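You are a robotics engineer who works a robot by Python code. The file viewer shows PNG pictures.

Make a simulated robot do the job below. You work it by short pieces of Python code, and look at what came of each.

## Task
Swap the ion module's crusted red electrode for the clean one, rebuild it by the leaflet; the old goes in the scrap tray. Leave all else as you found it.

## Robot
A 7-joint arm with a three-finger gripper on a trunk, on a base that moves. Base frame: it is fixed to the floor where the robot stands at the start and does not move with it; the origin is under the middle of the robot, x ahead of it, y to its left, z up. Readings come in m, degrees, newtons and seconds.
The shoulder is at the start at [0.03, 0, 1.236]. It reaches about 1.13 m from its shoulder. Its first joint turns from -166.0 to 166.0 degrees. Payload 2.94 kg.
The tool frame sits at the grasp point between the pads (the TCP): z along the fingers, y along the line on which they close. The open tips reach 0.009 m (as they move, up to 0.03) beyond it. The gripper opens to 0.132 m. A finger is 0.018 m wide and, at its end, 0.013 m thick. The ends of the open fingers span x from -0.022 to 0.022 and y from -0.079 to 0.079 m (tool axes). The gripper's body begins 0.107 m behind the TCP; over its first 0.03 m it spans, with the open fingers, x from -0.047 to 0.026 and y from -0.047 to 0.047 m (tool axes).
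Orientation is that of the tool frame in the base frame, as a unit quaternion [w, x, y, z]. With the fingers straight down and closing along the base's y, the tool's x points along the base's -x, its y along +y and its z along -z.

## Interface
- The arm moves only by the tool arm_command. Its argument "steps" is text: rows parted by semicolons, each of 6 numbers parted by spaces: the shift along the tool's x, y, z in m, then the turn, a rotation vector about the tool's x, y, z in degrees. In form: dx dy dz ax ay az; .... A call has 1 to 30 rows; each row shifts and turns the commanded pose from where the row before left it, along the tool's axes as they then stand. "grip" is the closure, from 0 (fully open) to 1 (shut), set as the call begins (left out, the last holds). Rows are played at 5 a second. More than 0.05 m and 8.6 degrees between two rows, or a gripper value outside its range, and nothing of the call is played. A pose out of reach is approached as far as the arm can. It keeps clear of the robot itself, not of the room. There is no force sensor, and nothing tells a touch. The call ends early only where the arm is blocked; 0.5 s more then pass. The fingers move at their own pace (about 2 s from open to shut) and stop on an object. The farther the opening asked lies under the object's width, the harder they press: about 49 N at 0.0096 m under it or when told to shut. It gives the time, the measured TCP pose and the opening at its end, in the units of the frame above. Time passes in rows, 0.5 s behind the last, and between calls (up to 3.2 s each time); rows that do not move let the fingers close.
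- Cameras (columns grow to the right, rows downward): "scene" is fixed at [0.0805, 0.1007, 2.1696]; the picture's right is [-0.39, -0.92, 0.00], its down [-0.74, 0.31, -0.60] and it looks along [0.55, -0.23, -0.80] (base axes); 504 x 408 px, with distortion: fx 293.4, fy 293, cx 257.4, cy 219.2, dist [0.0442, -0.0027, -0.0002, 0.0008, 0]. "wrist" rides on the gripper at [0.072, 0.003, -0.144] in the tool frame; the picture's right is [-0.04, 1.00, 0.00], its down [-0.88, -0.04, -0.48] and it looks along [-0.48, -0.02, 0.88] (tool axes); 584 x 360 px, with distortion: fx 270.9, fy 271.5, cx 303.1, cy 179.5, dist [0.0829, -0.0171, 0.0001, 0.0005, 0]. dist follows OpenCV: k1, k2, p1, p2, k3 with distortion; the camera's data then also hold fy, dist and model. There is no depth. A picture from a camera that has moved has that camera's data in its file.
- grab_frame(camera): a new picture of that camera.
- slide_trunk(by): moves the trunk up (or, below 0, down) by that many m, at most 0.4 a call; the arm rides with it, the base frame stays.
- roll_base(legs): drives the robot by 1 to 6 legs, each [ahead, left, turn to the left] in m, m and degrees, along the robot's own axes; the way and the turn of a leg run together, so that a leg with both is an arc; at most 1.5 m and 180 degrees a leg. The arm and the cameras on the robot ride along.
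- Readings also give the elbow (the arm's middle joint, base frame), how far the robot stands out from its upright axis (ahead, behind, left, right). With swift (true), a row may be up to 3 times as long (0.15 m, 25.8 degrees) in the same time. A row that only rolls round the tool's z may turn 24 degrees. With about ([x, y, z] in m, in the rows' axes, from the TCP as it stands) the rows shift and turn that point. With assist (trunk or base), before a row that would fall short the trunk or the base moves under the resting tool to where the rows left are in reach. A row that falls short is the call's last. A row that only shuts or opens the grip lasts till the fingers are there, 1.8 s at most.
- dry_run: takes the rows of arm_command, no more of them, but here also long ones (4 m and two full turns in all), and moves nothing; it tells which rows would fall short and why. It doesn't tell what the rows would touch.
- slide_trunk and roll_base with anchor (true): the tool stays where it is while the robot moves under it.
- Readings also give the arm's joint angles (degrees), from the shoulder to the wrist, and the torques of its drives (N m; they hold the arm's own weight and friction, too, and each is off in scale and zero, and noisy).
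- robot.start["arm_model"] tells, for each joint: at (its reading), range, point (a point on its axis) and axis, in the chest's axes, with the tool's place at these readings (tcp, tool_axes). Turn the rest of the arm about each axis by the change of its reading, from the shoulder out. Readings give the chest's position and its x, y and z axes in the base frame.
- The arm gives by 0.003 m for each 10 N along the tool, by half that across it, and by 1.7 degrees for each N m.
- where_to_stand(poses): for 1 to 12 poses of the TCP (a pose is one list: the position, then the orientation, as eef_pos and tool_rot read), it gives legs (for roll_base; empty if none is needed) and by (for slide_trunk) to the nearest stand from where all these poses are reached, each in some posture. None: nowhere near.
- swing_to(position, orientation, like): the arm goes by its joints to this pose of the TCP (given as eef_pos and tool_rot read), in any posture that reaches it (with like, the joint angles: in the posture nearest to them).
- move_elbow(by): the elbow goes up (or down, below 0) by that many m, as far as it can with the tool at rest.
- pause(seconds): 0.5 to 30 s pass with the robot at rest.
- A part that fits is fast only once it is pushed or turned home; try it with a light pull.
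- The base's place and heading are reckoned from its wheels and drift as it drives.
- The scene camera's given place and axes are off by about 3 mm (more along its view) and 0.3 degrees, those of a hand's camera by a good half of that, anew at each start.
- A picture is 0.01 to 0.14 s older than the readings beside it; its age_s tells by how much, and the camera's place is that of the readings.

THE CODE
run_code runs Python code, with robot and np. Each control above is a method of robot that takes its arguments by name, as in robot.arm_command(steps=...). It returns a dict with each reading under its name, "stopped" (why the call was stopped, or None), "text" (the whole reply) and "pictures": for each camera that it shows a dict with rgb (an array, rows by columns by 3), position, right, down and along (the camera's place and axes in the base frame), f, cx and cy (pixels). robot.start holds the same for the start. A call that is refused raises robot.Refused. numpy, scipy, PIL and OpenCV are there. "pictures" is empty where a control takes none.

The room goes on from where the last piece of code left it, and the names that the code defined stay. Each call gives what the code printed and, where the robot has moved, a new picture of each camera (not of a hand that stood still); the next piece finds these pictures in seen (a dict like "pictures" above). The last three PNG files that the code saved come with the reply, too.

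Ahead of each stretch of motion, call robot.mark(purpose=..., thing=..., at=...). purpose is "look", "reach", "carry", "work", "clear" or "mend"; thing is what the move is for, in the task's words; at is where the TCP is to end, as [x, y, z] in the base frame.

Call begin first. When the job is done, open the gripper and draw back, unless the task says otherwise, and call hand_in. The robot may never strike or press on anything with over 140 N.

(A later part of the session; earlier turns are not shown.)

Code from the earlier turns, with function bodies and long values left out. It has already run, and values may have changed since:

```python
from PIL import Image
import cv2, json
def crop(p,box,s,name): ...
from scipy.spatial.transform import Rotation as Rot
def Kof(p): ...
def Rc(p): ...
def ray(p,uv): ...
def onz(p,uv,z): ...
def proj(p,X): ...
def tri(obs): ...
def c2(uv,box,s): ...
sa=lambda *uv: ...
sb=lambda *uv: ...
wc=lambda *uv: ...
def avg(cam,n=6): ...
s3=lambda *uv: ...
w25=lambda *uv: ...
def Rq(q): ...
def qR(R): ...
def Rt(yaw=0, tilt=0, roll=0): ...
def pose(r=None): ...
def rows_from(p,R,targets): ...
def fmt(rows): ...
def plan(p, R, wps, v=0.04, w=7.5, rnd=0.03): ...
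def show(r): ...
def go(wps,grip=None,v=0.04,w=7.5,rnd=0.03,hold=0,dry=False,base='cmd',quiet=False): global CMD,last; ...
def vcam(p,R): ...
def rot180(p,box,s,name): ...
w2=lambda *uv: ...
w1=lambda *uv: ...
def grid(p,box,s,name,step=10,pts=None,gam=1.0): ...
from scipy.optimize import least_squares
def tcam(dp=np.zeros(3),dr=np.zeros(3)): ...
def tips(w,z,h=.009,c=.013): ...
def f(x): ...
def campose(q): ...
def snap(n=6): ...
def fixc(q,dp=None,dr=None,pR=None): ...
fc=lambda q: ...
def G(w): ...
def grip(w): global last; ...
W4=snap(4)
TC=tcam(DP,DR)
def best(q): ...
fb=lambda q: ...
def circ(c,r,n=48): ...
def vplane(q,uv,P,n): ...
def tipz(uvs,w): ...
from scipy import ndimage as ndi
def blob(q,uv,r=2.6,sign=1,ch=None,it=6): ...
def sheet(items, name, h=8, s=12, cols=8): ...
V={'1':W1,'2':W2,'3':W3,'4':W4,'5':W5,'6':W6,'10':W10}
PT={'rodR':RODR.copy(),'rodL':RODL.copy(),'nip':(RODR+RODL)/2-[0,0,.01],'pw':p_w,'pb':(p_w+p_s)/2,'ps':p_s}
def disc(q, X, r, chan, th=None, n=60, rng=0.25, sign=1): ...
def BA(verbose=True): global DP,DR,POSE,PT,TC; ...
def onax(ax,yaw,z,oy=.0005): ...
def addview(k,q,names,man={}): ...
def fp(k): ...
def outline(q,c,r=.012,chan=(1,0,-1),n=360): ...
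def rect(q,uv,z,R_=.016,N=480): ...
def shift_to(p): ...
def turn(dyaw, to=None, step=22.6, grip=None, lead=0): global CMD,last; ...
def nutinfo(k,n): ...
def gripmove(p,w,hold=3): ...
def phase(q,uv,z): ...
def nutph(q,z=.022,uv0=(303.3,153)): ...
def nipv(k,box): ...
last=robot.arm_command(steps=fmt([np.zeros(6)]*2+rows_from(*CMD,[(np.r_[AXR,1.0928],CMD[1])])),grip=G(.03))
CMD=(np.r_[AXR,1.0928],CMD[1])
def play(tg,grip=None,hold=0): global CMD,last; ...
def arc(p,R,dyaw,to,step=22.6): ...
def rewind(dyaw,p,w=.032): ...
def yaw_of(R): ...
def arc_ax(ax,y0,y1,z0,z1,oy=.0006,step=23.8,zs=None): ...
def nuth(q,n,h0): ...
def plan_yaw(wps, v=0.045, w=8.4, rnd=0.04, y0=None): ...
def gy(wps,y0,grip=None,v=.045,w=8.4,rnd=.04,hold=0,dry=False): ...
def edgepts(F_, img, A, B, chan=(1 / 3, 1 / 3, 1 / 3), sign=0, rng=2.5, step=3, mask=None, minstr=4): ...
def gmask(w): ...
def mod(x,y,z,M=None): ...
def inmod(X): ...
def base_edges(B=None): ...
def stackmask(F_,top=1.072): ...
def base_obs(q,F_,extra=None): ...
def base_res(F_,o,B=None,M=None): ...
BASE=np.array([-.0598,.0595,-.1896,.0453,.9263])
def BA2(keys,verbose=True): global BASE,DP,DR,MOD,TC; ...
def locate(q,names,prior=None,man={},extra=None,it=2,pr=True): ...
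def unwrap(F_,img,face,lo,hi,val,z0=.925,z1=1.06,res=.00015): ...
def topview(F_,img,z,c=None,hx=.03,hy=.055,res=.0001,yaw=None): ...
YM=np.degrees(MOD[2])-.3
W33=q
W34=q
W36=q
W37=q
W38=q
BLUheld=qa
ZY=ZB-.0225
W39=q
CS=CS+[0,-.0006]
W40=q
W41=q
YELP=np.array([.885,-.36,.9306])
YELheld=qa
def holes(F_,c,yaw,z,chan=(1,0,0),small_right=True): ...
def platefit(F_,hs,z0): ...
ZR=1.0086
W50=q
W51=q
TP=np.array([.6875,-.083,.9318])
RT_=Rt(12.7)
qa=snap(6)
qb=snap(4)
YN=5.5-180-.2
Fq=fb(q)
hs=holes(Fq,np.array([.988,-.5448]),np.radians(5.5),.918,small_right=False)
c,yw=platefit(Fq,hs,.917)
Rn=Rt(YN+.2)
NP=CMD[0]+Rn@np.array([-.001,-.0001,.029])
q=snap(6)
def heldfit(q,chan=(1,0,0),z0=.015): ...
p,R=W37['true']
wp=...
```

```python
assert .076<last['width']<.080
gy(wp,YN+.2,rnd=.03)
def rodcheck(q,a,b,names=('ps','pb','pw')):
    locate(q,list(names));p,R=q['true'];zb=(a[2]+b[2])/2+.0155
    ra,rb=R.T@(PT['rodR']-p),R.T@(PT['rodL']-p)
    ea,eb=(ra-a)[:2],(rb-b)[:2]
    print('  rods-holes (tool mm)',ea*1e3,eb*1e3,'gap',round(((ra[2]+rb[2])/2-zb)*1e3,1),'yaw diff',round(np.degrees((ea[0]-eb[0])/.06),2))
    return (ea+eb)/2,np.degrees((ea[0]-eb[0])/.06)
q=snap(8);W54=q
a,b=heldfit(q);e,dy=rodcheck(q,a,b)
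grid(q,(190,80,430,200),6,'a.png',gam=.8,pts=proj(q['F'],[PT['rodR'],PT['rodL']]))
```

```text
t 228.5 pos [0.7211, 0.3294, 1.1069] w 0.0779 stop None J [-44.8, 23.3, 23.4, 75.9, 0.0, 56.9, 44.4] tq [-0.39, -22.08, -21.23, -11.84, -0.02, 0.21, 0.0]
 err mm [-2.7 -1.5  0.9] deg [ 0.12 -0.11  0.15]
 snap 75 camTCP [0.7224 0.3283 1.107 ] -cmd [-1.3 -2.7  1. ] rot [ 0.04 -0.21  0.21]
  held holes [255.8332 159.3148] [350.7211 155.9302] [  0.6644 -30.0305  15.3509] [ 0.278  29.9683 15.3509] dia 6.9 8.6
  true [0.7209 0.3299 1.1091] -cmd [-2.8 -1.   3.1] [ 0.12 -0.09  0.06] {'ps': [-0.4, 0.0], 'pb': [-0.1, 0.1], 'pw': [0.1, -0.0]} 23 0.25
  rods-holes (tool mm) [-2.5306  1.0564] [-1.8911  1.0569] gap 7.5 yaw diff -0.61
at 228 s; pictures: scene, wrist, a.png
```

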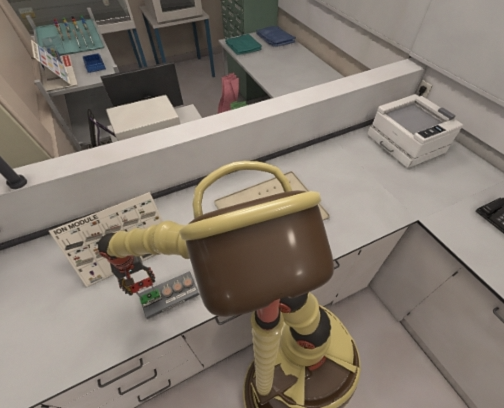

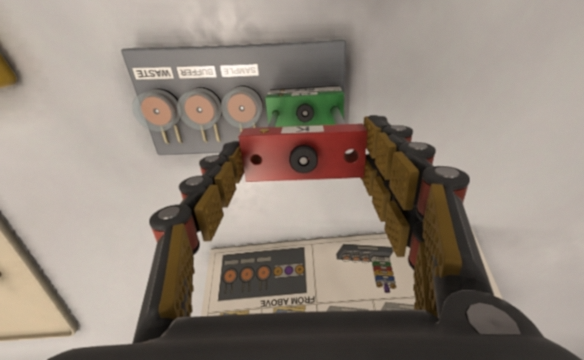

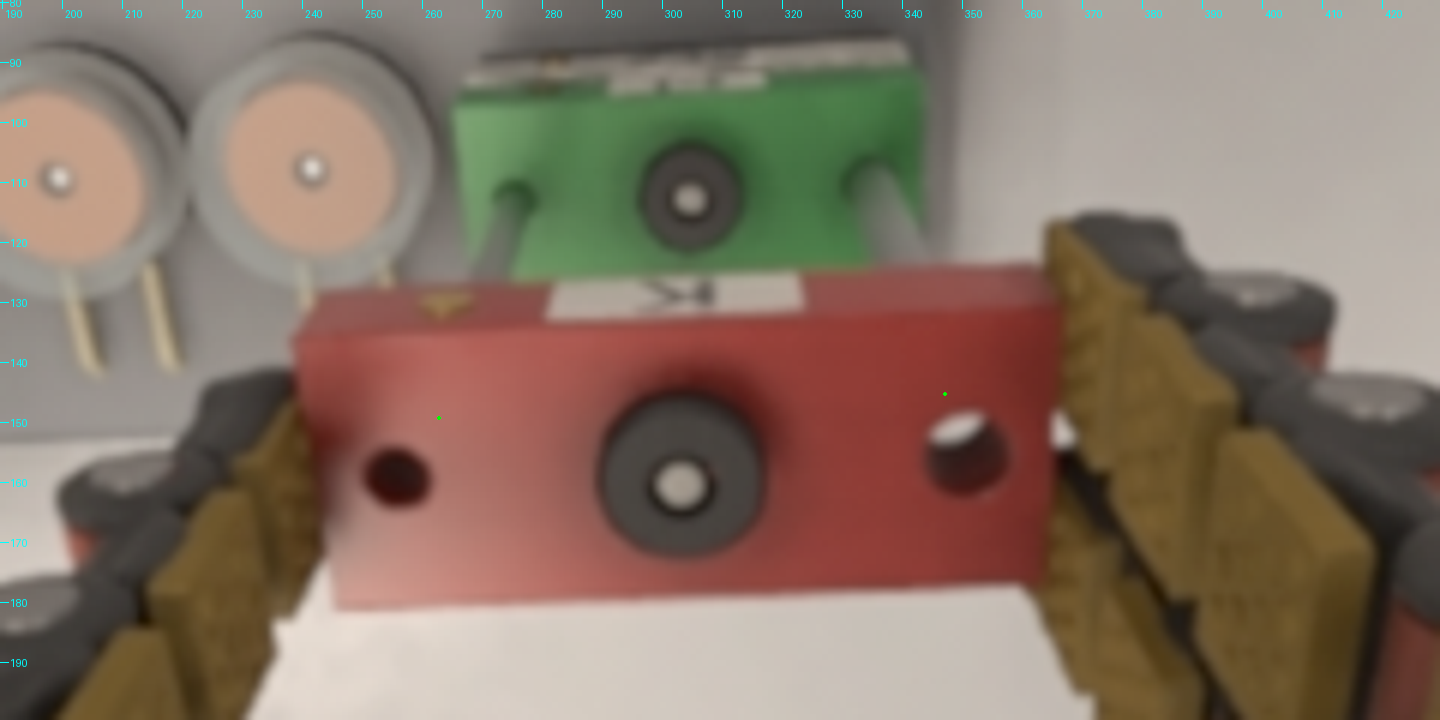

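```python
def heldmask(q,z0=.012,z1=.034):
    m=np.zeros((360,584),np.uint8);P=[[x,y,z] for x in(-.02,.02) for y in(-.043,.043) for z in(z0,z1)]
    cv2.fillConvexPoly(m,cv2.convexHull(proj(TC,P).astype(np.int32)),1);return ndi.binary_dilation(m,iterations=3)
# the three white labels on the base as further fixed features
def labelfit(F_,img,c,half=(.0052,.0195)):
    out=[]
    for (A,B) in(((-1,-1),(-1,1)),((-1,1),(1,1)),((1,1),(1,-1)),((1,-1),(-1,-1))):
        Pa=mod(c[0]+A[0]*half[0],c[1]+A[1]*half[1],BASE[4]);Pb=mod(c[0]+B[0]*half[0],c[1]+B[1]*half[1],BASE[4])
        e=[a for a in edgepts(F_,img,Pa,Pb,sign=0,rng=1.6,step=2,minstr=8) if .15<a[0]<.85]
        if not e:return None
        out.append(np.median([inmod(onz(F_,a[1],BASE[4]))[:2] for a in e],0))
    return np.array([(out[0][0]+out[2][0])/2,(out[1][1]+out[3][1])/2]),(out[2][0]-out[0][0],out[1][1]-out[3][1])
Image.fromarray(topview(fp('4'),W4['rgb'],BASE[4],c=mod(-.02,-.11,0)[:2],hx=.045,hy=.085,res=.000125)).save('b.png')
print([inmod(onz(fp('4'),uv,BASE[4])) for uv in((150,74),(195,72),(238,70))])
locate(q,['pb','pw'],extra=heldmask(q));p,R=q['true']
print('green nipple',inmod(onz(q['F'],blob(q,(304.6,112.7),r=3.5),.9775))*1e3,'ref yellow nipple',inmod(onz(W39['F'],blob(W39,(302.2,161.8),r=5),1.0205))*1e3)
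print(R.T@(PT['rodR']-p)*1e3,R.T@(PT['rodL']-p)*1e3)
o=dict(TC);o.pop('pose',None)
for qq in(q,YELheld,BLUheld,W51):
    e=edgepts(o,qq['rgb'],[-.0155,-.034,.0155],[-.0155,.034,.0155],chan=(0,0,1) ,rng=4);P=np.array([onz(o,a[1],.0155) for a in e]);k=np.polyfit(P[:,1],P[:,0],1);print('far edge',np.degrees(k[0]).round(2),(k[1]*1e3).round(2))
```

```text
[array([-0.0351, -0.1648,  0.9262]), array([-0.036 , -0.1165,  0.9262]), array([-0.0367, -0.0697,  0.9262])]
  true [0.7209 0.3301 1.1092] -cmd [-2.9 -0.8  3.2] [ 0.09 -0.09  0.07] {'pb': [-0.2, 0.1], 'pw': [0.0, -0.0]} 23 0.19
green nipple [  0.0833   0.5241 977.5   ] ref yellow nipple [   0.1599    0.1809 1020.5   ]
[ -1.9232 -29.2139  38.407 ] [-1.6785 30.7855 38.4955]
far edge -0.06 -15.16
far edge 0.03 -16.24
far edge -0.2 -15.53
far edge 0.51 -17.88
at 228 s; pictures: b.png
```

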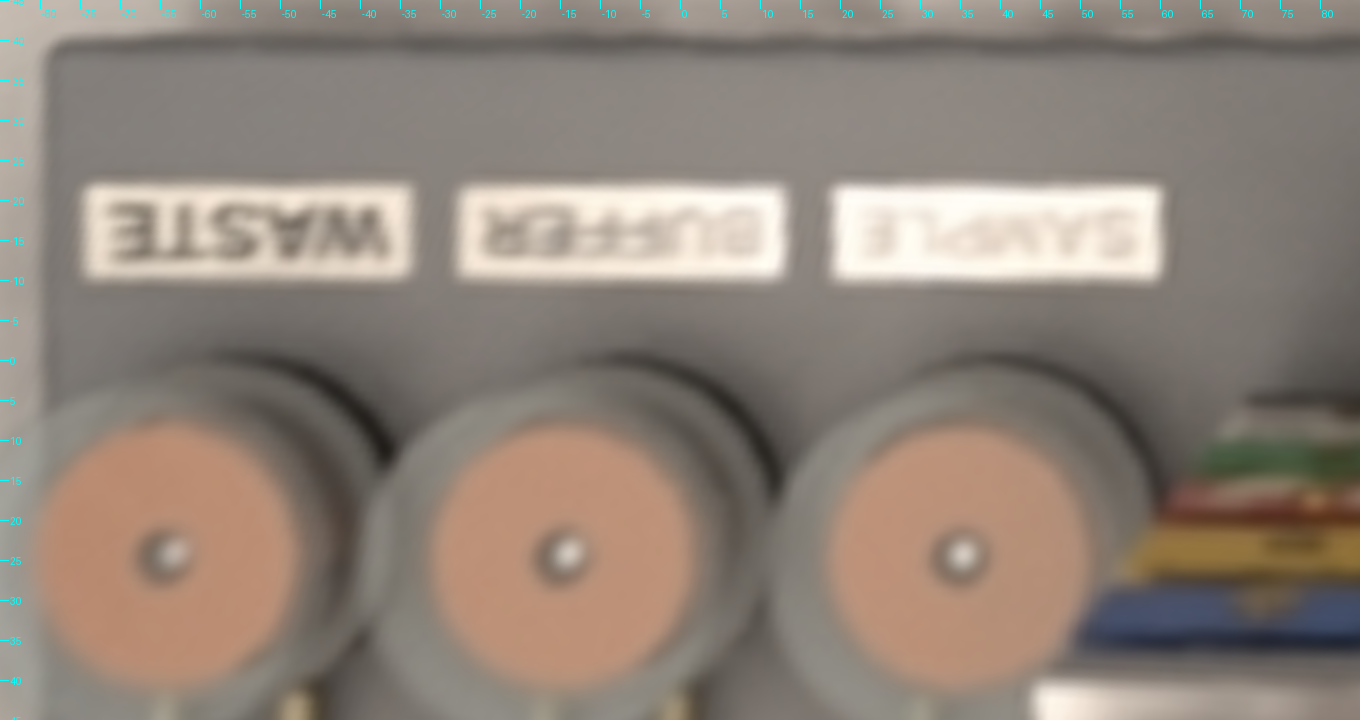

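```python
LB={'lw':(-.036,-.164),'lb':(-.036,-.1172),'ls':(-.036,-.0704)}
HL=(.006,.0205)
for n,c in LB.items():
    rs=[labelfit(fp(k),V[k]['rgb'],c,HL) for k in('2','3','4','6')]+[labelfit(qq['F'],qq['rgb'],c,HL) for qq in(W33,W34,W36,W39,W50,W54)]
    print(n,np.round([r_[0]*1e3 for r_ in rs if r_],2).tolist())
    m=np.mean([r_[0] for r_ in rs[:8] if r_],0);PT[n]=mod(m[0],m[1],BASE[4]);LB[n]=m
eo=base_obs(q,q['F'],heldmask(q));r_=base_res(q['F'],eo);print([(a[0],round(float(x),2)) for a,x in zip(eo,r_)])
grid(q,(110,35,380,170),5,'a.png',pts=[a[2] for a in eo])
```

```text
lw [[-36.32, -163.92], [-35.96, -163.99], [-36.03, -164.06], [-35.98, -163.98], [-35.97, -164.22], [-36.02, -164.09], [-36.05, -164.29], [-36.0, -164.38], [-35.99, -164.48], [-36.28, -164.02]]
lb [[-36.28, -117.17], [-35.95, -117.28], [-35.99, -117.33], [-35.98, -117.28], [-35.94, -117.35], [-35.95, -117.38], [-36.06, -117.49], [-35.98, -117.46], [-36.01, -117.59], [-36.21, -116.9]]
ls [[-36.26, -70.5], [-35.93, -70.42], [-35.94, -70.42], [-35.96, -70.52], [-35.96, -70.62], [-35.91, -70.61], [-36.08, -70.65], [-35.98, -70.54], [-36.13, -70.64], [-36.15, -69.95]]
[(1, -0.51), (1, -0.52), (1, -0.46), (1, -0.21), (1, -0.03), (1, 0.05), (2, 0.12), (2, 0.17), (2, 0.15), (2, 0.05), (2, -0.04), (2, -0.06), (3, 0.13), (3, -0.02), (3, 0.03), (3, 0.03), (3, 0.04), (3, -0.03), (3, 0.06), (3, -0.0), (3, 0.03), (3, -0.01), (3, -0.02)]
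at 228 s; pictures: a.png
```

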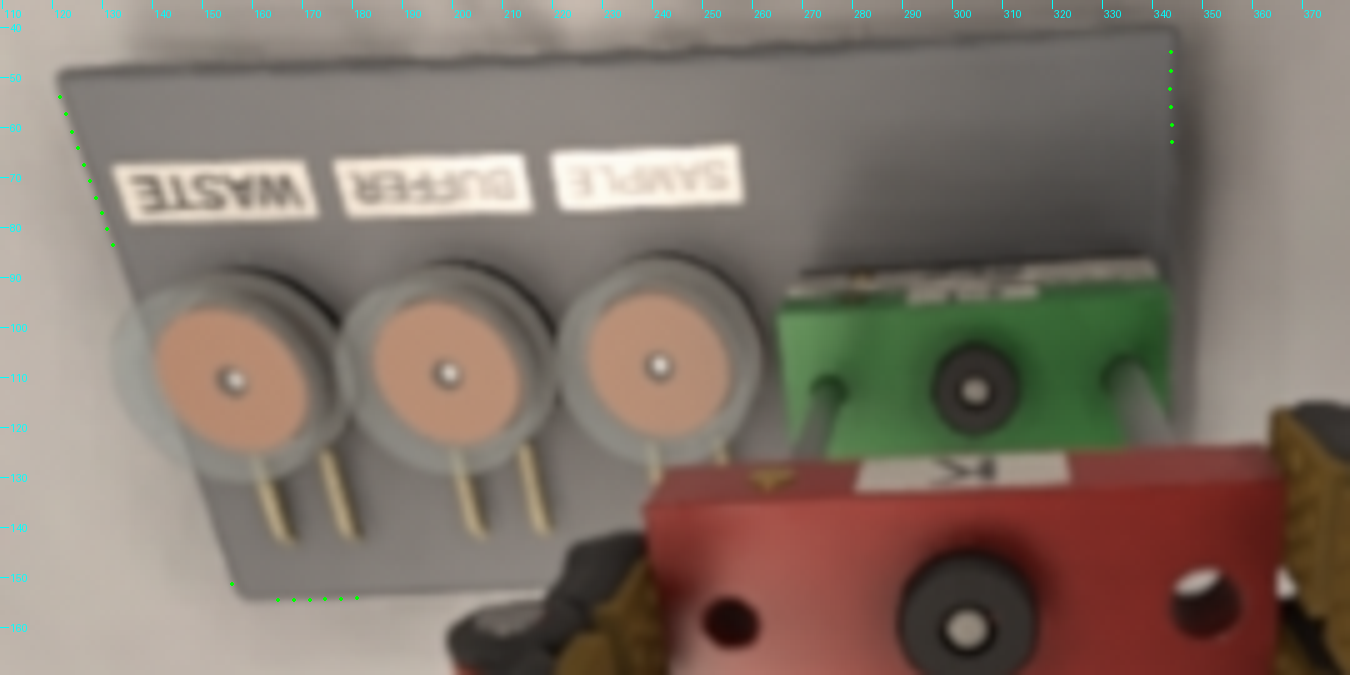

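```python
def loc2(q,pumps=('ps','pb','pw'),man={},extra=None,pr=True):
    p0,R0=best(q);x=np.zeros(6);un=lambda x:(p0+x[:3],Rot.from_rotvec(x[3:]).as_matrix()@R0)
    for _ in range(3):
        Fq=fixc(q,pR=un(x));Fq.pop('pose',None);ob={};X={};sg={}
        for n in pumps: ob[n]=disc(Fq,PT[n],.0155,[1,0,-1])[0];X[n]=PT[n];sg[n]=.15
        if _>0:
            for n,c in LB.items():
                r_=labelfit(Fq,q['rgb'],c,HL)
                if r_: ob[n]=proj(Fq,mod(*r_[0],BASE[4]))[0];X[n]=PT[n];sg[n]=.12
        for n,(P,uv,s__) in man.items(): ob[n]=np.array(uv,float);X[n]=P;sg[n]=s__
        eo=[a for a in base_obs(q,Fq,extra) if a[0]!=1]
        def f(x):
            F_=fixc(q,pR=un(x));a=((proj(F_,[X[n] for n in ob])-np.array(list(ob.values())))/np.array([sg[n] for n in ob])[:,None]).ravel()
            return np.r_[a,base_res(F_,eo)/.5,x[:3]/.001,x[3:]/.0018]
        s_=least_squares(f,x,x_scale=1e-3,loss='soft_l1',f_scale=1.5);x=s_.x
    q['true']=un(x);F_=fixc(q,pR=q['true']);F_.pop('pose',None);q['F']=F_
    res={n:np.round(proj(F_,X[n])[0]-ob[n],1).tolist() for n in ob};e=base_res(F_,eo)
    if pr:print('  true',q['true'][0],'-cmd',np.round((q['true'][0]-q['cmd'][0])*1e3,1),np.round(np.degrees(Rot.from_matrix(q['true'][1]@q['cmd'][1].T).as_rotvec()),2),res,len(e),e.std().round(2) if len(e) else'')
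def rodcheck(q,a,b,th=.0155,**kw):
    loc2(q,extra=heldmask(q),**kw);p,R=q['true'];zb=(a[2]+b[2])/2+th
    ra,rb=R.T@(PT['rodR']-p),R.T@(PT['rodL']-p);ea,eb=(ra-a)[:2],(rb-b)[:2]
    print('  rods-holes (tool mm)',ea*1e3,eb*1e3,'gap',round(((ra[2]+rb[2])/2-zb)*1e3,1),'yaw diff',round(np.degrees((ea[0]-eb[0])/.06),2))
    return (ea+eb)/2,np.degrees((ea[0]-eb[0])/.06)
a=np.array([.00045,-.030,.0155]);b=np.array([.00045,.030,.0155])
rodcheck(q,a,b,pumps=('pb','pw'))
print('green nipple',inmod(onz(q['F'],blob(q,(304.6,112.7),r=3.5),.9775))*1e3)
# check of the method on pictures where the held plate was on the rods
for qq,ref,ch in((W41,YELheld,(1/3,1/3,1/3)),(W38,BLUheld,(1/3,1/3,1/3))):
    rodcheck(qq,*heldfit(ref,ch),pumps=('pb','pw'))
```

```text
true [0.7212 0.3293 1.1072] -cmd [-2.6 -1.6  1.2] [ 0.04 -0.1   0.12] {'pb': [0.0, 0.1], 'pw': [0.0, -0.1], 'lw': [0.0, -0.0], 'lb': [-0.1, -0.0], 'ls': [0.0, -0.0]} 16 0.09
  rods-holes (tool mm) [-2.0789  1.6583] [-1.894  1.658] gap 5.5 yaw diff -0.18
green nipple [ -0.1476  -0.4208 977.5   ]
  held holes [255.9525 160.8809] [350.877  156.5601] [ -0.2088 -29.9963  14.8797] [ 0.0524 30.0031 14.8797] dia 7.0 9.1
  true [0.7222 0.3308 1.0392] -cmd [-1.6 -0.1  0.4] [-0.03 -0.03  0.22] {'pb': [0.0, 0.0], 'pw': [0.0, -0.2], 'lw': [0.1, -0.0], 'lb': [0.1, -0.0], 'ls': [-0.1, 0.0]} 14 0.07
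  rods-holes (tool mm) [-0.36    0.2322] [-0.5326  0.2327] gap -61.9 yaw diff 0.16
  held holes [256.3196 160.6992] [350.3095 157.1146] [ -0.7874 -30.0754  16.4327] [-1.0061 29.9242 16.4327] dia 7.1 9.2
  true [0.7224 0.3317 1.0626] -cmd [-1.1  0.1  1.3] [ 0.07 -0.09  0.18] {'pb': [0.0, 0.0], 'pw': [0.0, -0.2], 'lw': [0.1, -0.0], 'lb': [0.0, 0.0], 'ls': [-0.0, 0.0]} 15 0.09
  rods-holes (tool mm) [ 0.5038 -0.4748] [ 0.8489 -0.4746] gap -40.0 yaw diff -0.33
at 228 s; pictures: none, as the robot has not moved
```

```python
YM2=YM+.12;RI=Rt(YM2)
p=CMD[0]+RI@np.array([-.002,.0016,.0033])
go([(p,RI,.003)])
q=snap(8);W55=q
e,dy=rodcheck(q,a,b,pumps=('pb','pw'))
```

```text
t 229.2 pos [0.7232, 0.3311, 1.1041] w 0.0779 stop None J [-44.8, 23.9, 23.3, 75.5, 0.0, 56.9, 44.4] tq [0.88, -22.76, -20.84, -11.2, 0.2, 0.05, -0.06]
 err mm [-2.4 -1.6  1.4] deg [ 0.   -0.11  0.03]
 snap 76 camTCP [0.7237 0.3312 1.1037] -cmd [-1.9 -1.5  1. ] rot [ 0.03 -0.19  0.09]
  true [0.7232 0.3319 1.1042] -cmd [-2.5 -0.8  1.5] [-0.01 -0.12  0.01] {'pb': [0.0, 0.0], 'pw': [-0.0, -0.1], 'lw': [-0.0, 0.0], 'lb': [-0.0, 0.0], 'ls': [0.0, -0.0]} 16 0.07
  rods-holes (tool mm) [ 0.0907 -0.7322] [ 0.2691 -0.7324] gap 2.4 yaw diff -0.17
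at 229 s; pictures: scene, wrist
```

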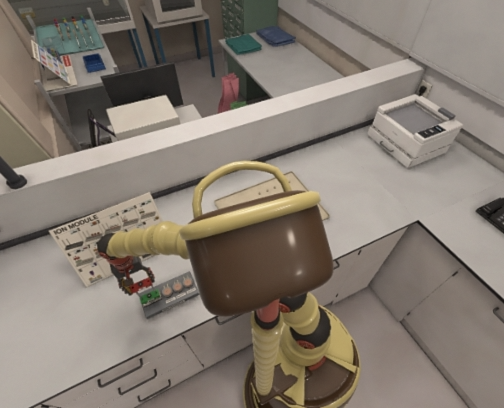

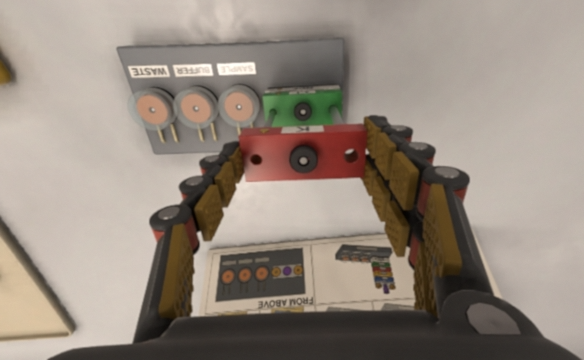

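```python
def zerr(): return pose()[0][2]-CMD[0][2]
p=CMD[0]+RI@np.array([.0001,-.0005,0])
go([(p-[0,0,.001],RI,.003),(p-[0,0,.0075],RI,.003)],rnd=.0005)
q=snap(4);e,dy=rodcheck(q,a,b,pumps=('pb','pw'))
ok=q['true'][0][2]-CMD[0][2]<.003
if ok:
    p=CMD[0]+RI@np.r_[np.clip(e*.5,-.0004,.0004),0]
    go([([p[0],p[1],1.086],RI,.006),([p[0],p[1],1.076],RI,.003)],rnd=.001)
    q=snap(4);e,dy=rodcheck(q,a,b,pumps=('pb','pw'))
grid(q,(190,80,430,200),6,'a.png',gam=.8)
```

```text
t 230.1 pos [0.7219, 0.331, 1.0969] w 0.0779 stop None J [-44.8, 24.0, 23.7, 75.7, -0.1, 56.0, 44.5] tq [0.13, -22.4, -20.64, -11.16, 0.12, 0.16, -0.06]
 err mm [-3.7 -1.2  1.7] deg [ 0.12 -0.22  0.03]
 snap 77 camTCP [0.7228 0.3298 1.0973] -cmd [-2.8 -2.4  2.1] rot [ 0.1  -0.2   0.08]
  true [0.7226 0.331  1.0971] -cmd [-2.9 -1.1  1.9] [ 0.06 -0.17  0.01] {'pb': [0.0, -0.0], 'pw': [0.0, -0.1], 'lw': [0.0, -0.0], 'lb': [-0.1, 0.0], 'ls': [0.0, 0.0]} 15 0.1
  rods-holes (tool mm) [-0.5022  0.0521] [-0.3244  0.0518] gap -4.7 yaw diff -0.17
t 231.5 pos [0.7243, 0.3312, 1.0764] w 0.0779 stop None J [-44.7, 25.0, 24.6, 75.8, 0.0, 54.1, 44.3] tq [1.22, -23.06, -21.25, -11.11, -0.05, 0.06, -0.02]
 err mm [-1.5 -1.   0.4] deg [ 0.12 -0.11  0.03]
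 snap 78 camTCP [0.7239 0.3295 1.077 ] -cmd [-1.9 -2.7  1. ] rot [ 0.03 -0.16  0.15]
  true [0.7235 0.3309 1.0767] -cmd [-2.2 -1.4  0.7] [ 0.03 -0.08  0.06] {'pb': [0.0, 0.1], 'pw': [0.1, -0.1], 'lw': [0.0, -0.0], 'lb': [-0.1, 0.0], 'ls': [-0.0, 0.0]} 16 0.06
  rods-holes (tool mm) [0.34   0.3406] [0.4696 0.3405] gap -25.0 yaw diff -0.12
at 232 s; pictures: scene, wrist, a.png
```

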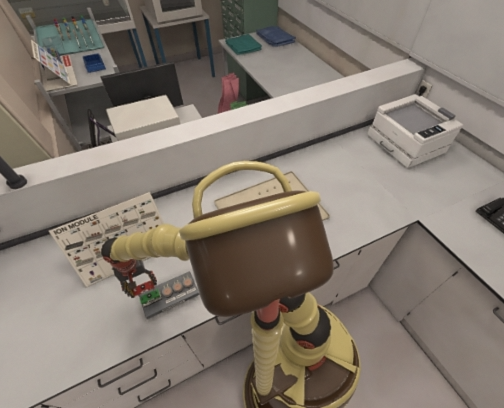

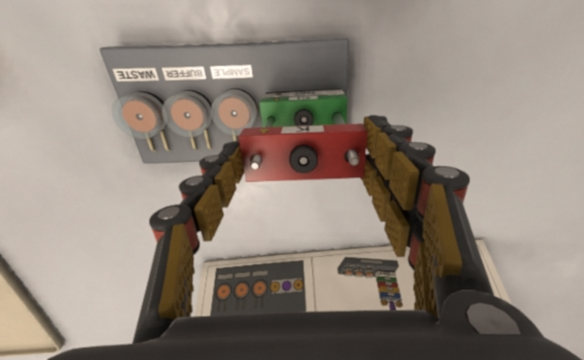

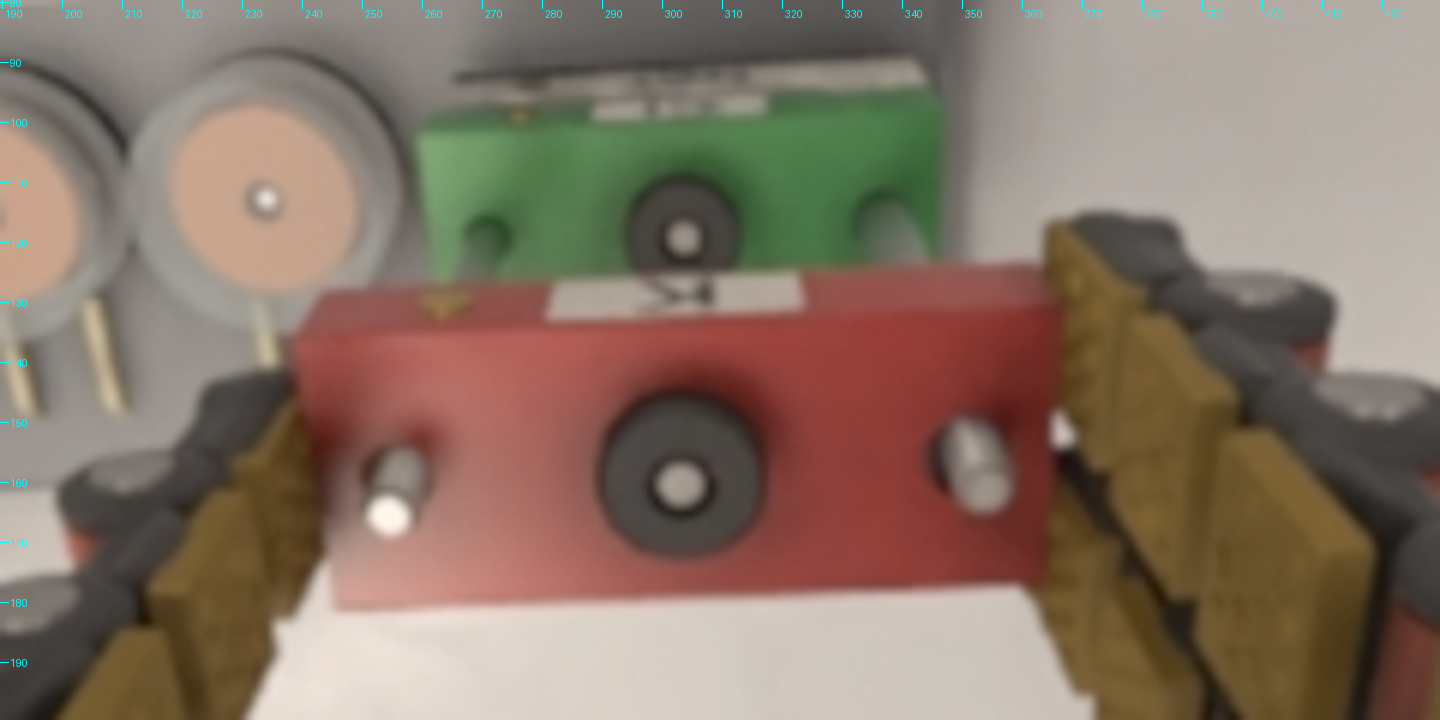

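```python
CI=CMD[0][:2]+[-.0002,.0001]
go([([*CI,1.016],RI,.014),([*CI,1.0068],RI,.004)],rnd=.002)
q=snap(6);W56=q;e,dy=rodcheck(q,a,b,pumps=('pb','pw'))
print('top z',q['true'][0][2]-heldfit(q)[0][2],q['true'][0][2]-.0155)
grid(q,(190,90,430,200),6,'a.png',gam=.8)
```

```text
t 233.1 pos [0.724, 0.3309, 1.0101] w 0.0779 stop None J [-44.7, 28.7, 27.2, 75.6, -0.1, 48.0, 44.4] tq [-0.92, -21.18, -17.86, -8.84, 0.28, 0.08, -0.01]
 err mm [-1.6 -1.4  3.3] deg [ 0.12 -0.22  0.03]
 snap 79 camTCP [0.7227 0.3299 1.0106] -cmd [-2.9 -2.4  3.8] rot [ 0.13 -0.3   0.1 ]
  true [0.7232 0.3309 1.0103] -cmd [-2.4 -1.4  3.5] [-0.06 -0.22  0.01] {'pb': [-0.1, -0.0], 'pw': [0.1, -0.2], 'lw': [0.3, -0.1], 'lb': [0.1, -0.0], 'ls': [-0.1, 0.0]} 16 0.03
  rods-holes (tool mm) [-0.25    0.1561] [-0.0773  0.1558] gap -91.5 yaw diff -0.16
  held holes [255.7931 159.3916] [351.7503 156.0287] [  1.39   -29.6892  13.5884] [ 0.9622 30.3093 13.5884] dia 7.7 10.5
top z 0.9966662408765479 0.9947546337305638
at 233 s; pictures: scene, wrist, a.png
```

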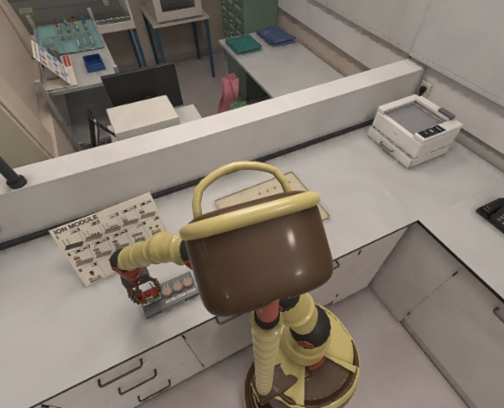

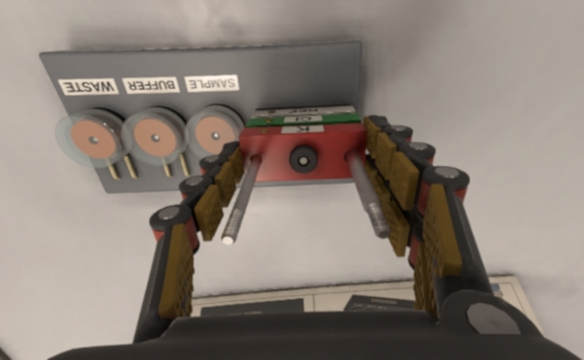

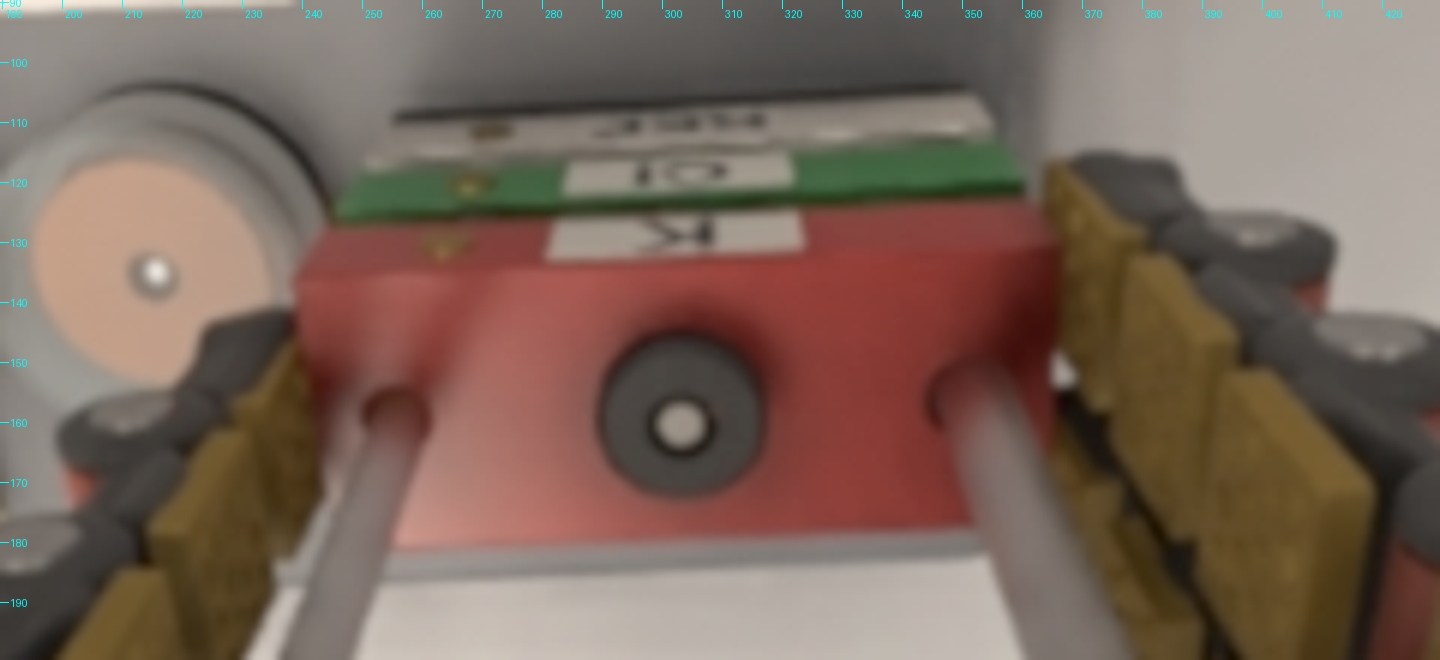

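```python
robot.mark(purpose="clear",thing="clean red electrode",at=[*CI,1.11])
go([([*CI,1.009],RI)],grip=G(.091),hold=3)
q=snap(6);W57=q;loc2(q,pumps=('pb','pw'))
Image.fromarray(np.vstack([topview(q['F'],q['rgb'],.9945,hx=.024),topview(W39['F'],W39['rgb'],1.0163,hx=.024)])).save('b.png')
robot.mark(purpose="reach",thing="yellow electrode",at=list(YELP))
YP=YELP+[-.0002,-.0008,0]
wp=[([*CI,1.10],RI,.035),([CI[0]+.002,CI[1]-.01,1.122],RI,.03),([.76,.17,1.122],RI),(YP+[-.005,.03,.08],RI),(YP+[0,0,.028],RI,.025)]
go(wp,v=.046,rnd=.025)
q=snap(6);W58=q
def findplate(q,c,yaw,z,chan):
    Fq=fb(q);Fq.pop('pose');p,R=best(q)
    hs=holes(Fq,np.array(c[:2]),np.radians(yaw),z,chan);c,yw=platefit(Fq,hs,z)
    print('  plate',c,round(yw,2),'dia',[round(h_[1]*2e3,1) for h_ in hs],'in tool',R.T@(c-p)*1e3,'tool yaw',round(yaw_of(R),2));return R.T@(c-p),yw-yaw_of(R)
t,dy=findplate(q,[.8865,-.3615],4.8,.9168,(1/3,1/3,1/3))
grid(q,(190,90,430,200),6,'a.png',gam=.8)
```

```text
t 234.2 pos [0.7239, 0.331, 1.0098] w 0.0911 stop None J [-44.8, 28.7, 27.3, 75.6, -0.1, 47.9, 44.2] tq [0.46, -22.81, -20.83, -10.56, 0.11, 0.2, -0.08]
 err mm [-1.7 -1.3  0.8] deg [ 0.12 -0.11  0.37]
 snap 80 camTCP [0.7235 0.3308 1.011 ] -cmd [-2.1 -1.5  2. ] rot [ 0.13 -0.24  0.31]
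  true [0.7232 0.3309 1.0101] -cmd [-2.3 -1.4  1.1] [-0.03 -0.13  0.27] {'pb': [-0.1, -0.0], 'pw': [0.0, -0.2], 'lw': [0.3, -0.0], 'lb': [0.2, 0.0], 'ls': [-0.1, 0.0]} 13 0.06
t 239.6 pos [0.8873, -0.3618, 0.9585] w 0.0911 stop None J [22.3, 27.8, 31.8, 79.4, 0.4, 40.6, -23.3] tq [0.25, -22.75, -19.68, -9.38, 0.08, 0.17, -0.05]
 err mm [ 2.5 -1.  -0.1] deg [ 0.12 -0.11  0.37]
 snap 81 camTCP [ 0.8866 -0.3622  0.9577] -cmd [ 1.8 -1.4 -0.9] rot [ 0.31 -0.24  0.37]
  plate [ 0.8858 -0.3618  0.918 ] 4.63 dia [np.float64(7.0), np.float64(9.0)] in tool [ 0.3538 -0.3916 40.2972] tool yaw 4.87
at 240 s; pictures: scene, wrist, b.png, a.png
```

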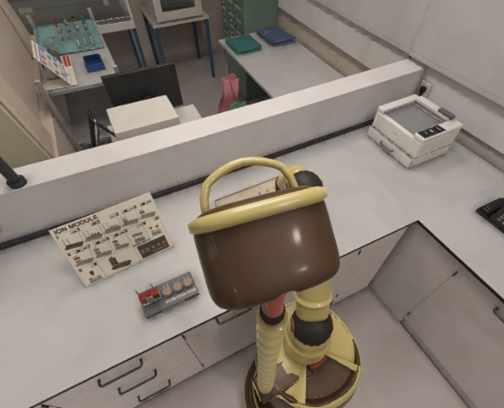

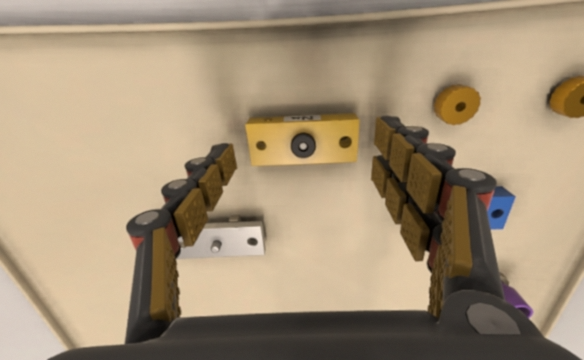

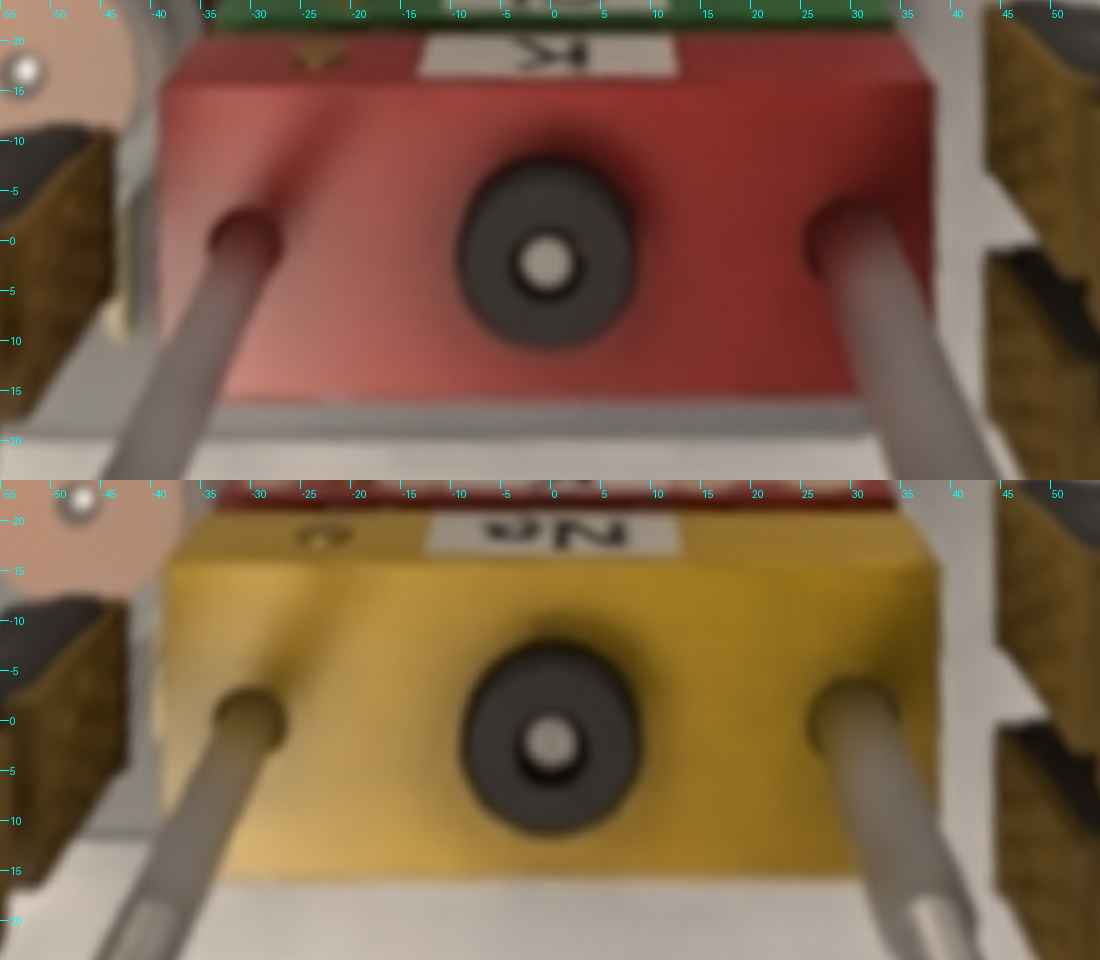

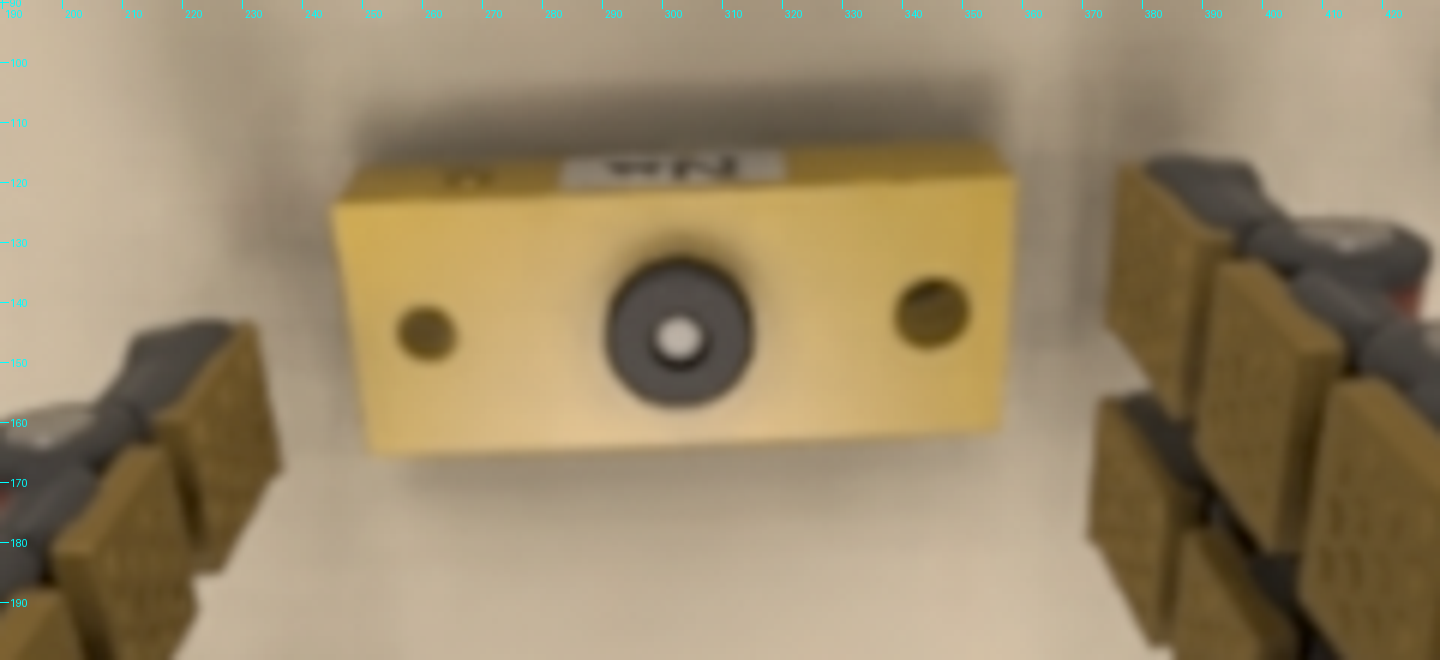

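```python
def pick(t,depth=.015,w=.072):
    p=CMD[0]+RI@np.array([t[0],t[1],t[2]-depth])
    go([(p+[0,0,.007],RI,.018),(p,RI,.007)],rnd=.003);grip(w);return p
def tostack(p,a,b,th=.0155):
    c=(a+b)/2;xy=CI+(RI@np.array([.00045-c[0],-c[1],0]))[:2];zh=1.0707+c[2]+th+.0035-.001
    go([(p+[0,0,.05],RI,.022),([.76,.17,1.13],RI),([xy[0]+.003,xy[1]-.012,1.132],RI),([*xy,zh+.008],RI,.02),([*xy,zh],RI,.008)],v=.046,rnd=.025)
p=pick(t)
q=snap(6);a,b=heldfit(q,(1/3,1/3,1/3))
assert .076<last['width']<.080
robot.mark(purpose="carry",thing="yellow electrode",at=[*CI,ZY])
tostack(p,a,b)
q=snap(6);heldfit(q,(1/3,1/3,1/3));e,dy=rodcheck(q,a,b,pumps=('pb','pw'))
grid(q,(190,80,430,200),6,'a.png',gam=.8)
```

```text
t 240.8 pos [0.8848, -0.3625, 0.9335] w 0.0911 stop None J [22.4, 29.8, 32.6, 78.7, 0.5, 38.5, -23.5] tq [0.16, -22.85, -19.52, -9.33, 0.06, 0.23, -0.06]
 err mm [ 0.3 -1.3  0.2] deg [ 0.12 -0.11  0.37]
t 241.8 pos [0.885, -0.3629, 0.9338] w 0.0781 stop None J [22.5, 29.9, 32.5, 78.6, 0.5, 38.7, -23.5] tq [0.51, -22.59, -19.63, -9.17, 0.18, 0.26, -0.11]
 snap 82 camTCP [ 0.8863 -0.3627  0.9328] -cmd [ 1.9 -1.5 -0.5] rot [ 0.28 -0.18  0.33]
  held holes [256.1624 160.9779] [350.6351 156.7414] [ -0.5996 -30.0226  15.5895] [-0.3814 29.977  15.5895] dia 7.0 9.0
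t 247.1 pos [0.722, 0.3317, 1.1054] w 0.0781 stop None J [-44.9, 23.4, 23.9, 75.3, 0.0, 56.8, 44.2] tq [0.31, -22.23, -21.47, -11.56, 0.09, 0.21, -0.01]
 err mm [-2.6 -0.6  1.1] deg [ 0.12 -0.11  0.37]
 snap 83 camTCP [0.7226 0.331  1.1037] -cmd [-2.  -1.3 -0.6] rot [ 0.2  -0.21  0.27]
  held holes [255.985  161.0531] [350.6587 156.9568] [ -0.4825 -30.0642  15.2232] [-0.3661 29.9357 15.2232] dia 6.9 8.6
  true [0.7218 0.3319 1.1049] -cmd [-2.8 -0.4  0.6] [ 0.12 -0.11  0.26] {'pb': [0.0, 0.0], 'pw': [0.1, -0.1], 'lw': [-0.0, -0.0], 'lb': [-0.0, 0.0], 'ls': [0.0, -0.0]} 16 0.09
  rods-holes (tool mm) [-0.0443 -0.8809] [-0.3452 -0.8807] gap 3.1 yaw diff 0.29
at 247 s; pictures: scene, wrist, a.png
```

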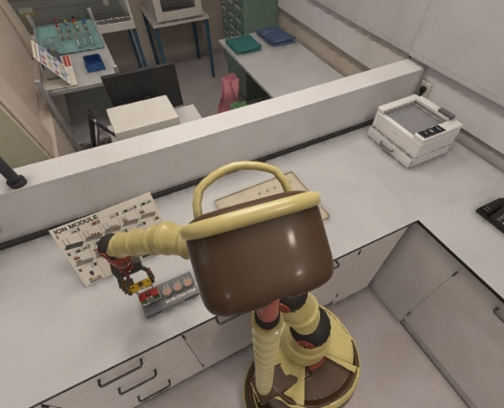

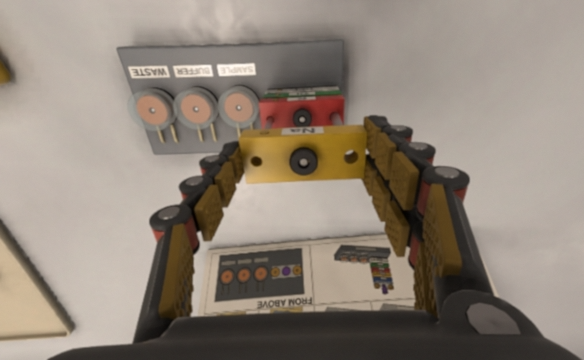

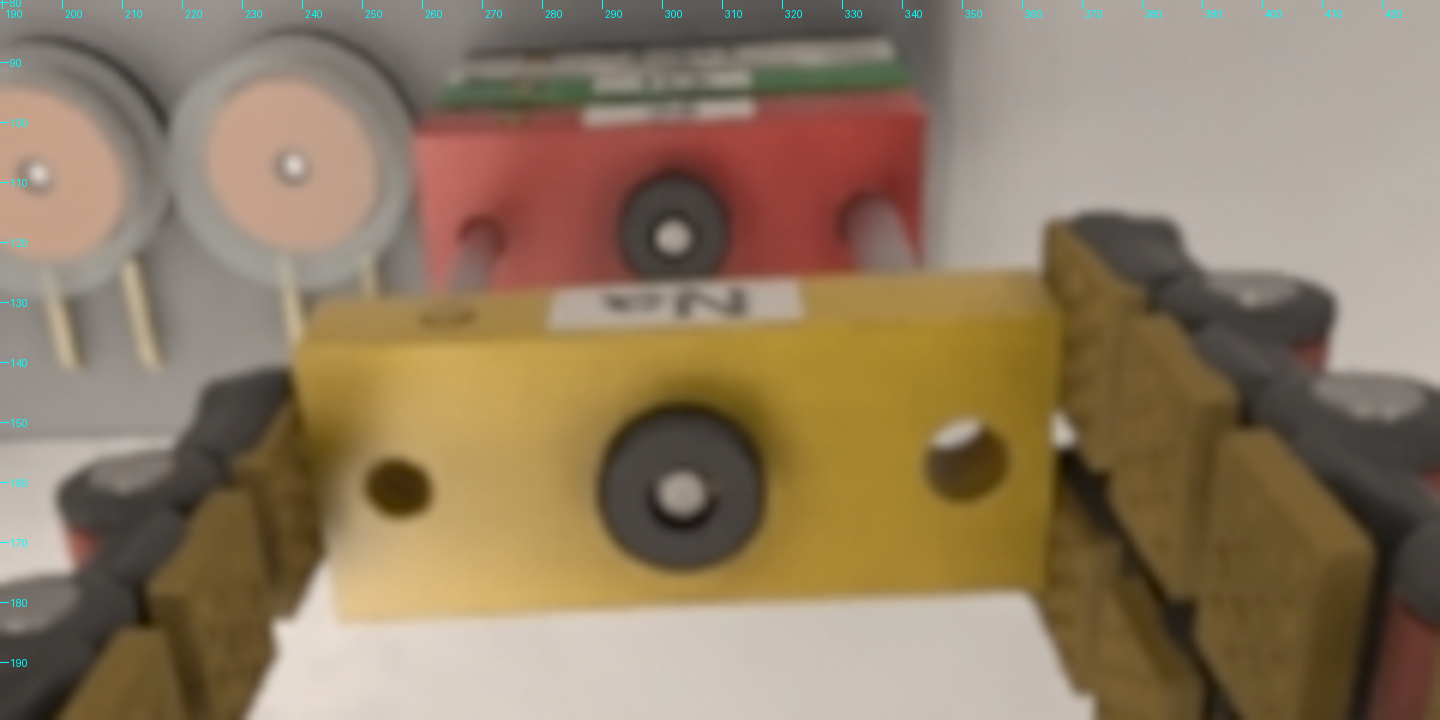

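```python
def insert(e,dy,a,b,ztop,th=.0155,gap=.003):
    R_=Rt(yaw_of(CMD[1])-np.clip(dy*.6,-.4,.4));p=CMD[0]+R_@np.r_[e*.8,0];zt=(a[2]+b[2])/2
    go([(p-[0,0,.0012],R_,.0015),(p-[0,0,gap+.005],R_,.0035)],rnd=.0005)
    q=snap(4);e,dy=rodcheck(q,a,b,th,pumps=('pb','pw'))
    if q['true'][0][2]-CMD[0][2]>.003: print('held at tips');return q,False
    p=CMD[0]+R_@np.r_[np.clip(e*.5,-.0004,.0004),0];zs=1.052+zt+th
    zend=ztop+zt-.001-.002
    if zs-.007>zend+.004:
        go([([p[0],p[1],zs+.003],R_,.007),([p[0],p[1],zs-.007],R_,.0035)],rnd=.001)
        q=snap(4);e,dy=rodcheck(q,a,b,th,pumps=('pb','pw'))
        if q['true'][0][2]-CMD[0][2]>.003: print('held at shoulder');return q,False
        go([([p[0],p[1],zend+.009],R_,.014),([p[0],p[1],zend],R_,.004)],rnd=.002)
    else: go([([p[0],p[1],zs+.002],R_,.007),([p[0],p[1],zend],R_,.003)],rnd=.001)
    q=snap(6);rodcheck(q,a,b,th,pumps=('pb','pw'));print('top z',q['true'][0][2]-zt,'wanted',ztop);return q,True
q,ok=insert(e,dy,a,b,1.0163)
grid(q,(190,90,430,200),6,'a.png',gam=.8)
```

```text
t 248.1 pos [0.7222, 0.3311, 1.097] w 0.0781 stop None J [-44.9, 23.8, 24.2, 75.4, 0.0, 56.1, 44.2] tq [-0.19, -23.22, -21.16, -11.11, 0.06, 0.08, -0.08]
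 err mm [-2.6 -0.5  0.7] deg [0.   0.   0.54]
 snap 84 camTCP [0.7225 0.3303 1.0958] -cmd [-2.4 -1.3 -0.5] rot [ 0.04 -0.15  0.52]
  true [0.7222 0.3314 1.0966] -cmd [-2.6 -0.2  0.3] [ 0.03 -0.06  0.44] {'pb': [-0.0, 0.0], 'pw': [0.0, -0.1], 'lw': [0.0, -0.0], 'lb': [-0.1, 0.0], 'ls': [0.0, -0.0]} 15 0.16
  rods-holes (tool mm) [ 0.2498 -0.2648] [-0.0587 -0.2645] gap -5.2 yaw diff 0.29
t 249.7 pos [0.7208, 0.3317, 1.0771] w 0.0781 stop None J [-44.8, 24.5, 25.2, 75.8, 0.0, 53.9, 44.3] tq [-0.28, -23.22, -20.62, -10.61, 0.12, 0.62, -0.05]
 err mm [-4.   0.3  1. ] deg [ 0.12 -0.11  0.43]
 snap 85 camTCP [0.7215 0.33   1.0775] -cmd [-3.3 -1.4  1.5] rot [ 0.13 -0.19  0.46]
  true [0.722  0.3307 1.0767] -cmd [-2.8 -0.7  0.6] [ 0.1  -0.14  0.38] {'pb': [-0.0, -0.0], 'pw': [0.0, -0.1], 'lw': [0.1, -0.0], 'lb': [-0.0, 0.0], 'ls': [-0.0, 0.0]} 15 0.15
  rods-holes (tool mm) [-0.0947  0.3593] [-0.3387  0.3596] gap -25.1 yaw diff 0.23
t 250.9 pos [0.721, 0.331, 1.0324] w 0.0781 stop None J [-44.9, 26.8, 27.0, 75.8, -0.1, 49.7, 44.4] tq [-0.87, -21.05, -18.45, -9.38, 0.33, 0.46, -0.12]
 err mm [-3.8 -0.4  3.5] deg [ 0.12 -0.11  0.43]
 snap 86 camTCP [0.7217 0.3291 1.0325] -cmd [-3.1 -2.3  3.6] rot [ 0.15 -0.29  0.41]
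  true [0.7218 0.3308 1.032 ] -cmd [-3.  -0.7  3.2] [ 0.06 -0.18  0.3 ] {'pb': [-0.1, 0.0], 'pw': [0.0, -0.1], 'lw': [0.2, -0.1], 'lb': [-0.0, -0.0], 'ls': [0.0, 0.0]} 15 0.07
  rods-holes (tool mm) [-0.4155  0.333 ] [-0.578   0.3333] gap -69.8 yaw diff 0.16
top z 1.0164584243821315 wanted 1.0163
at 251 s; pictures: scene, wrist, a.png
```

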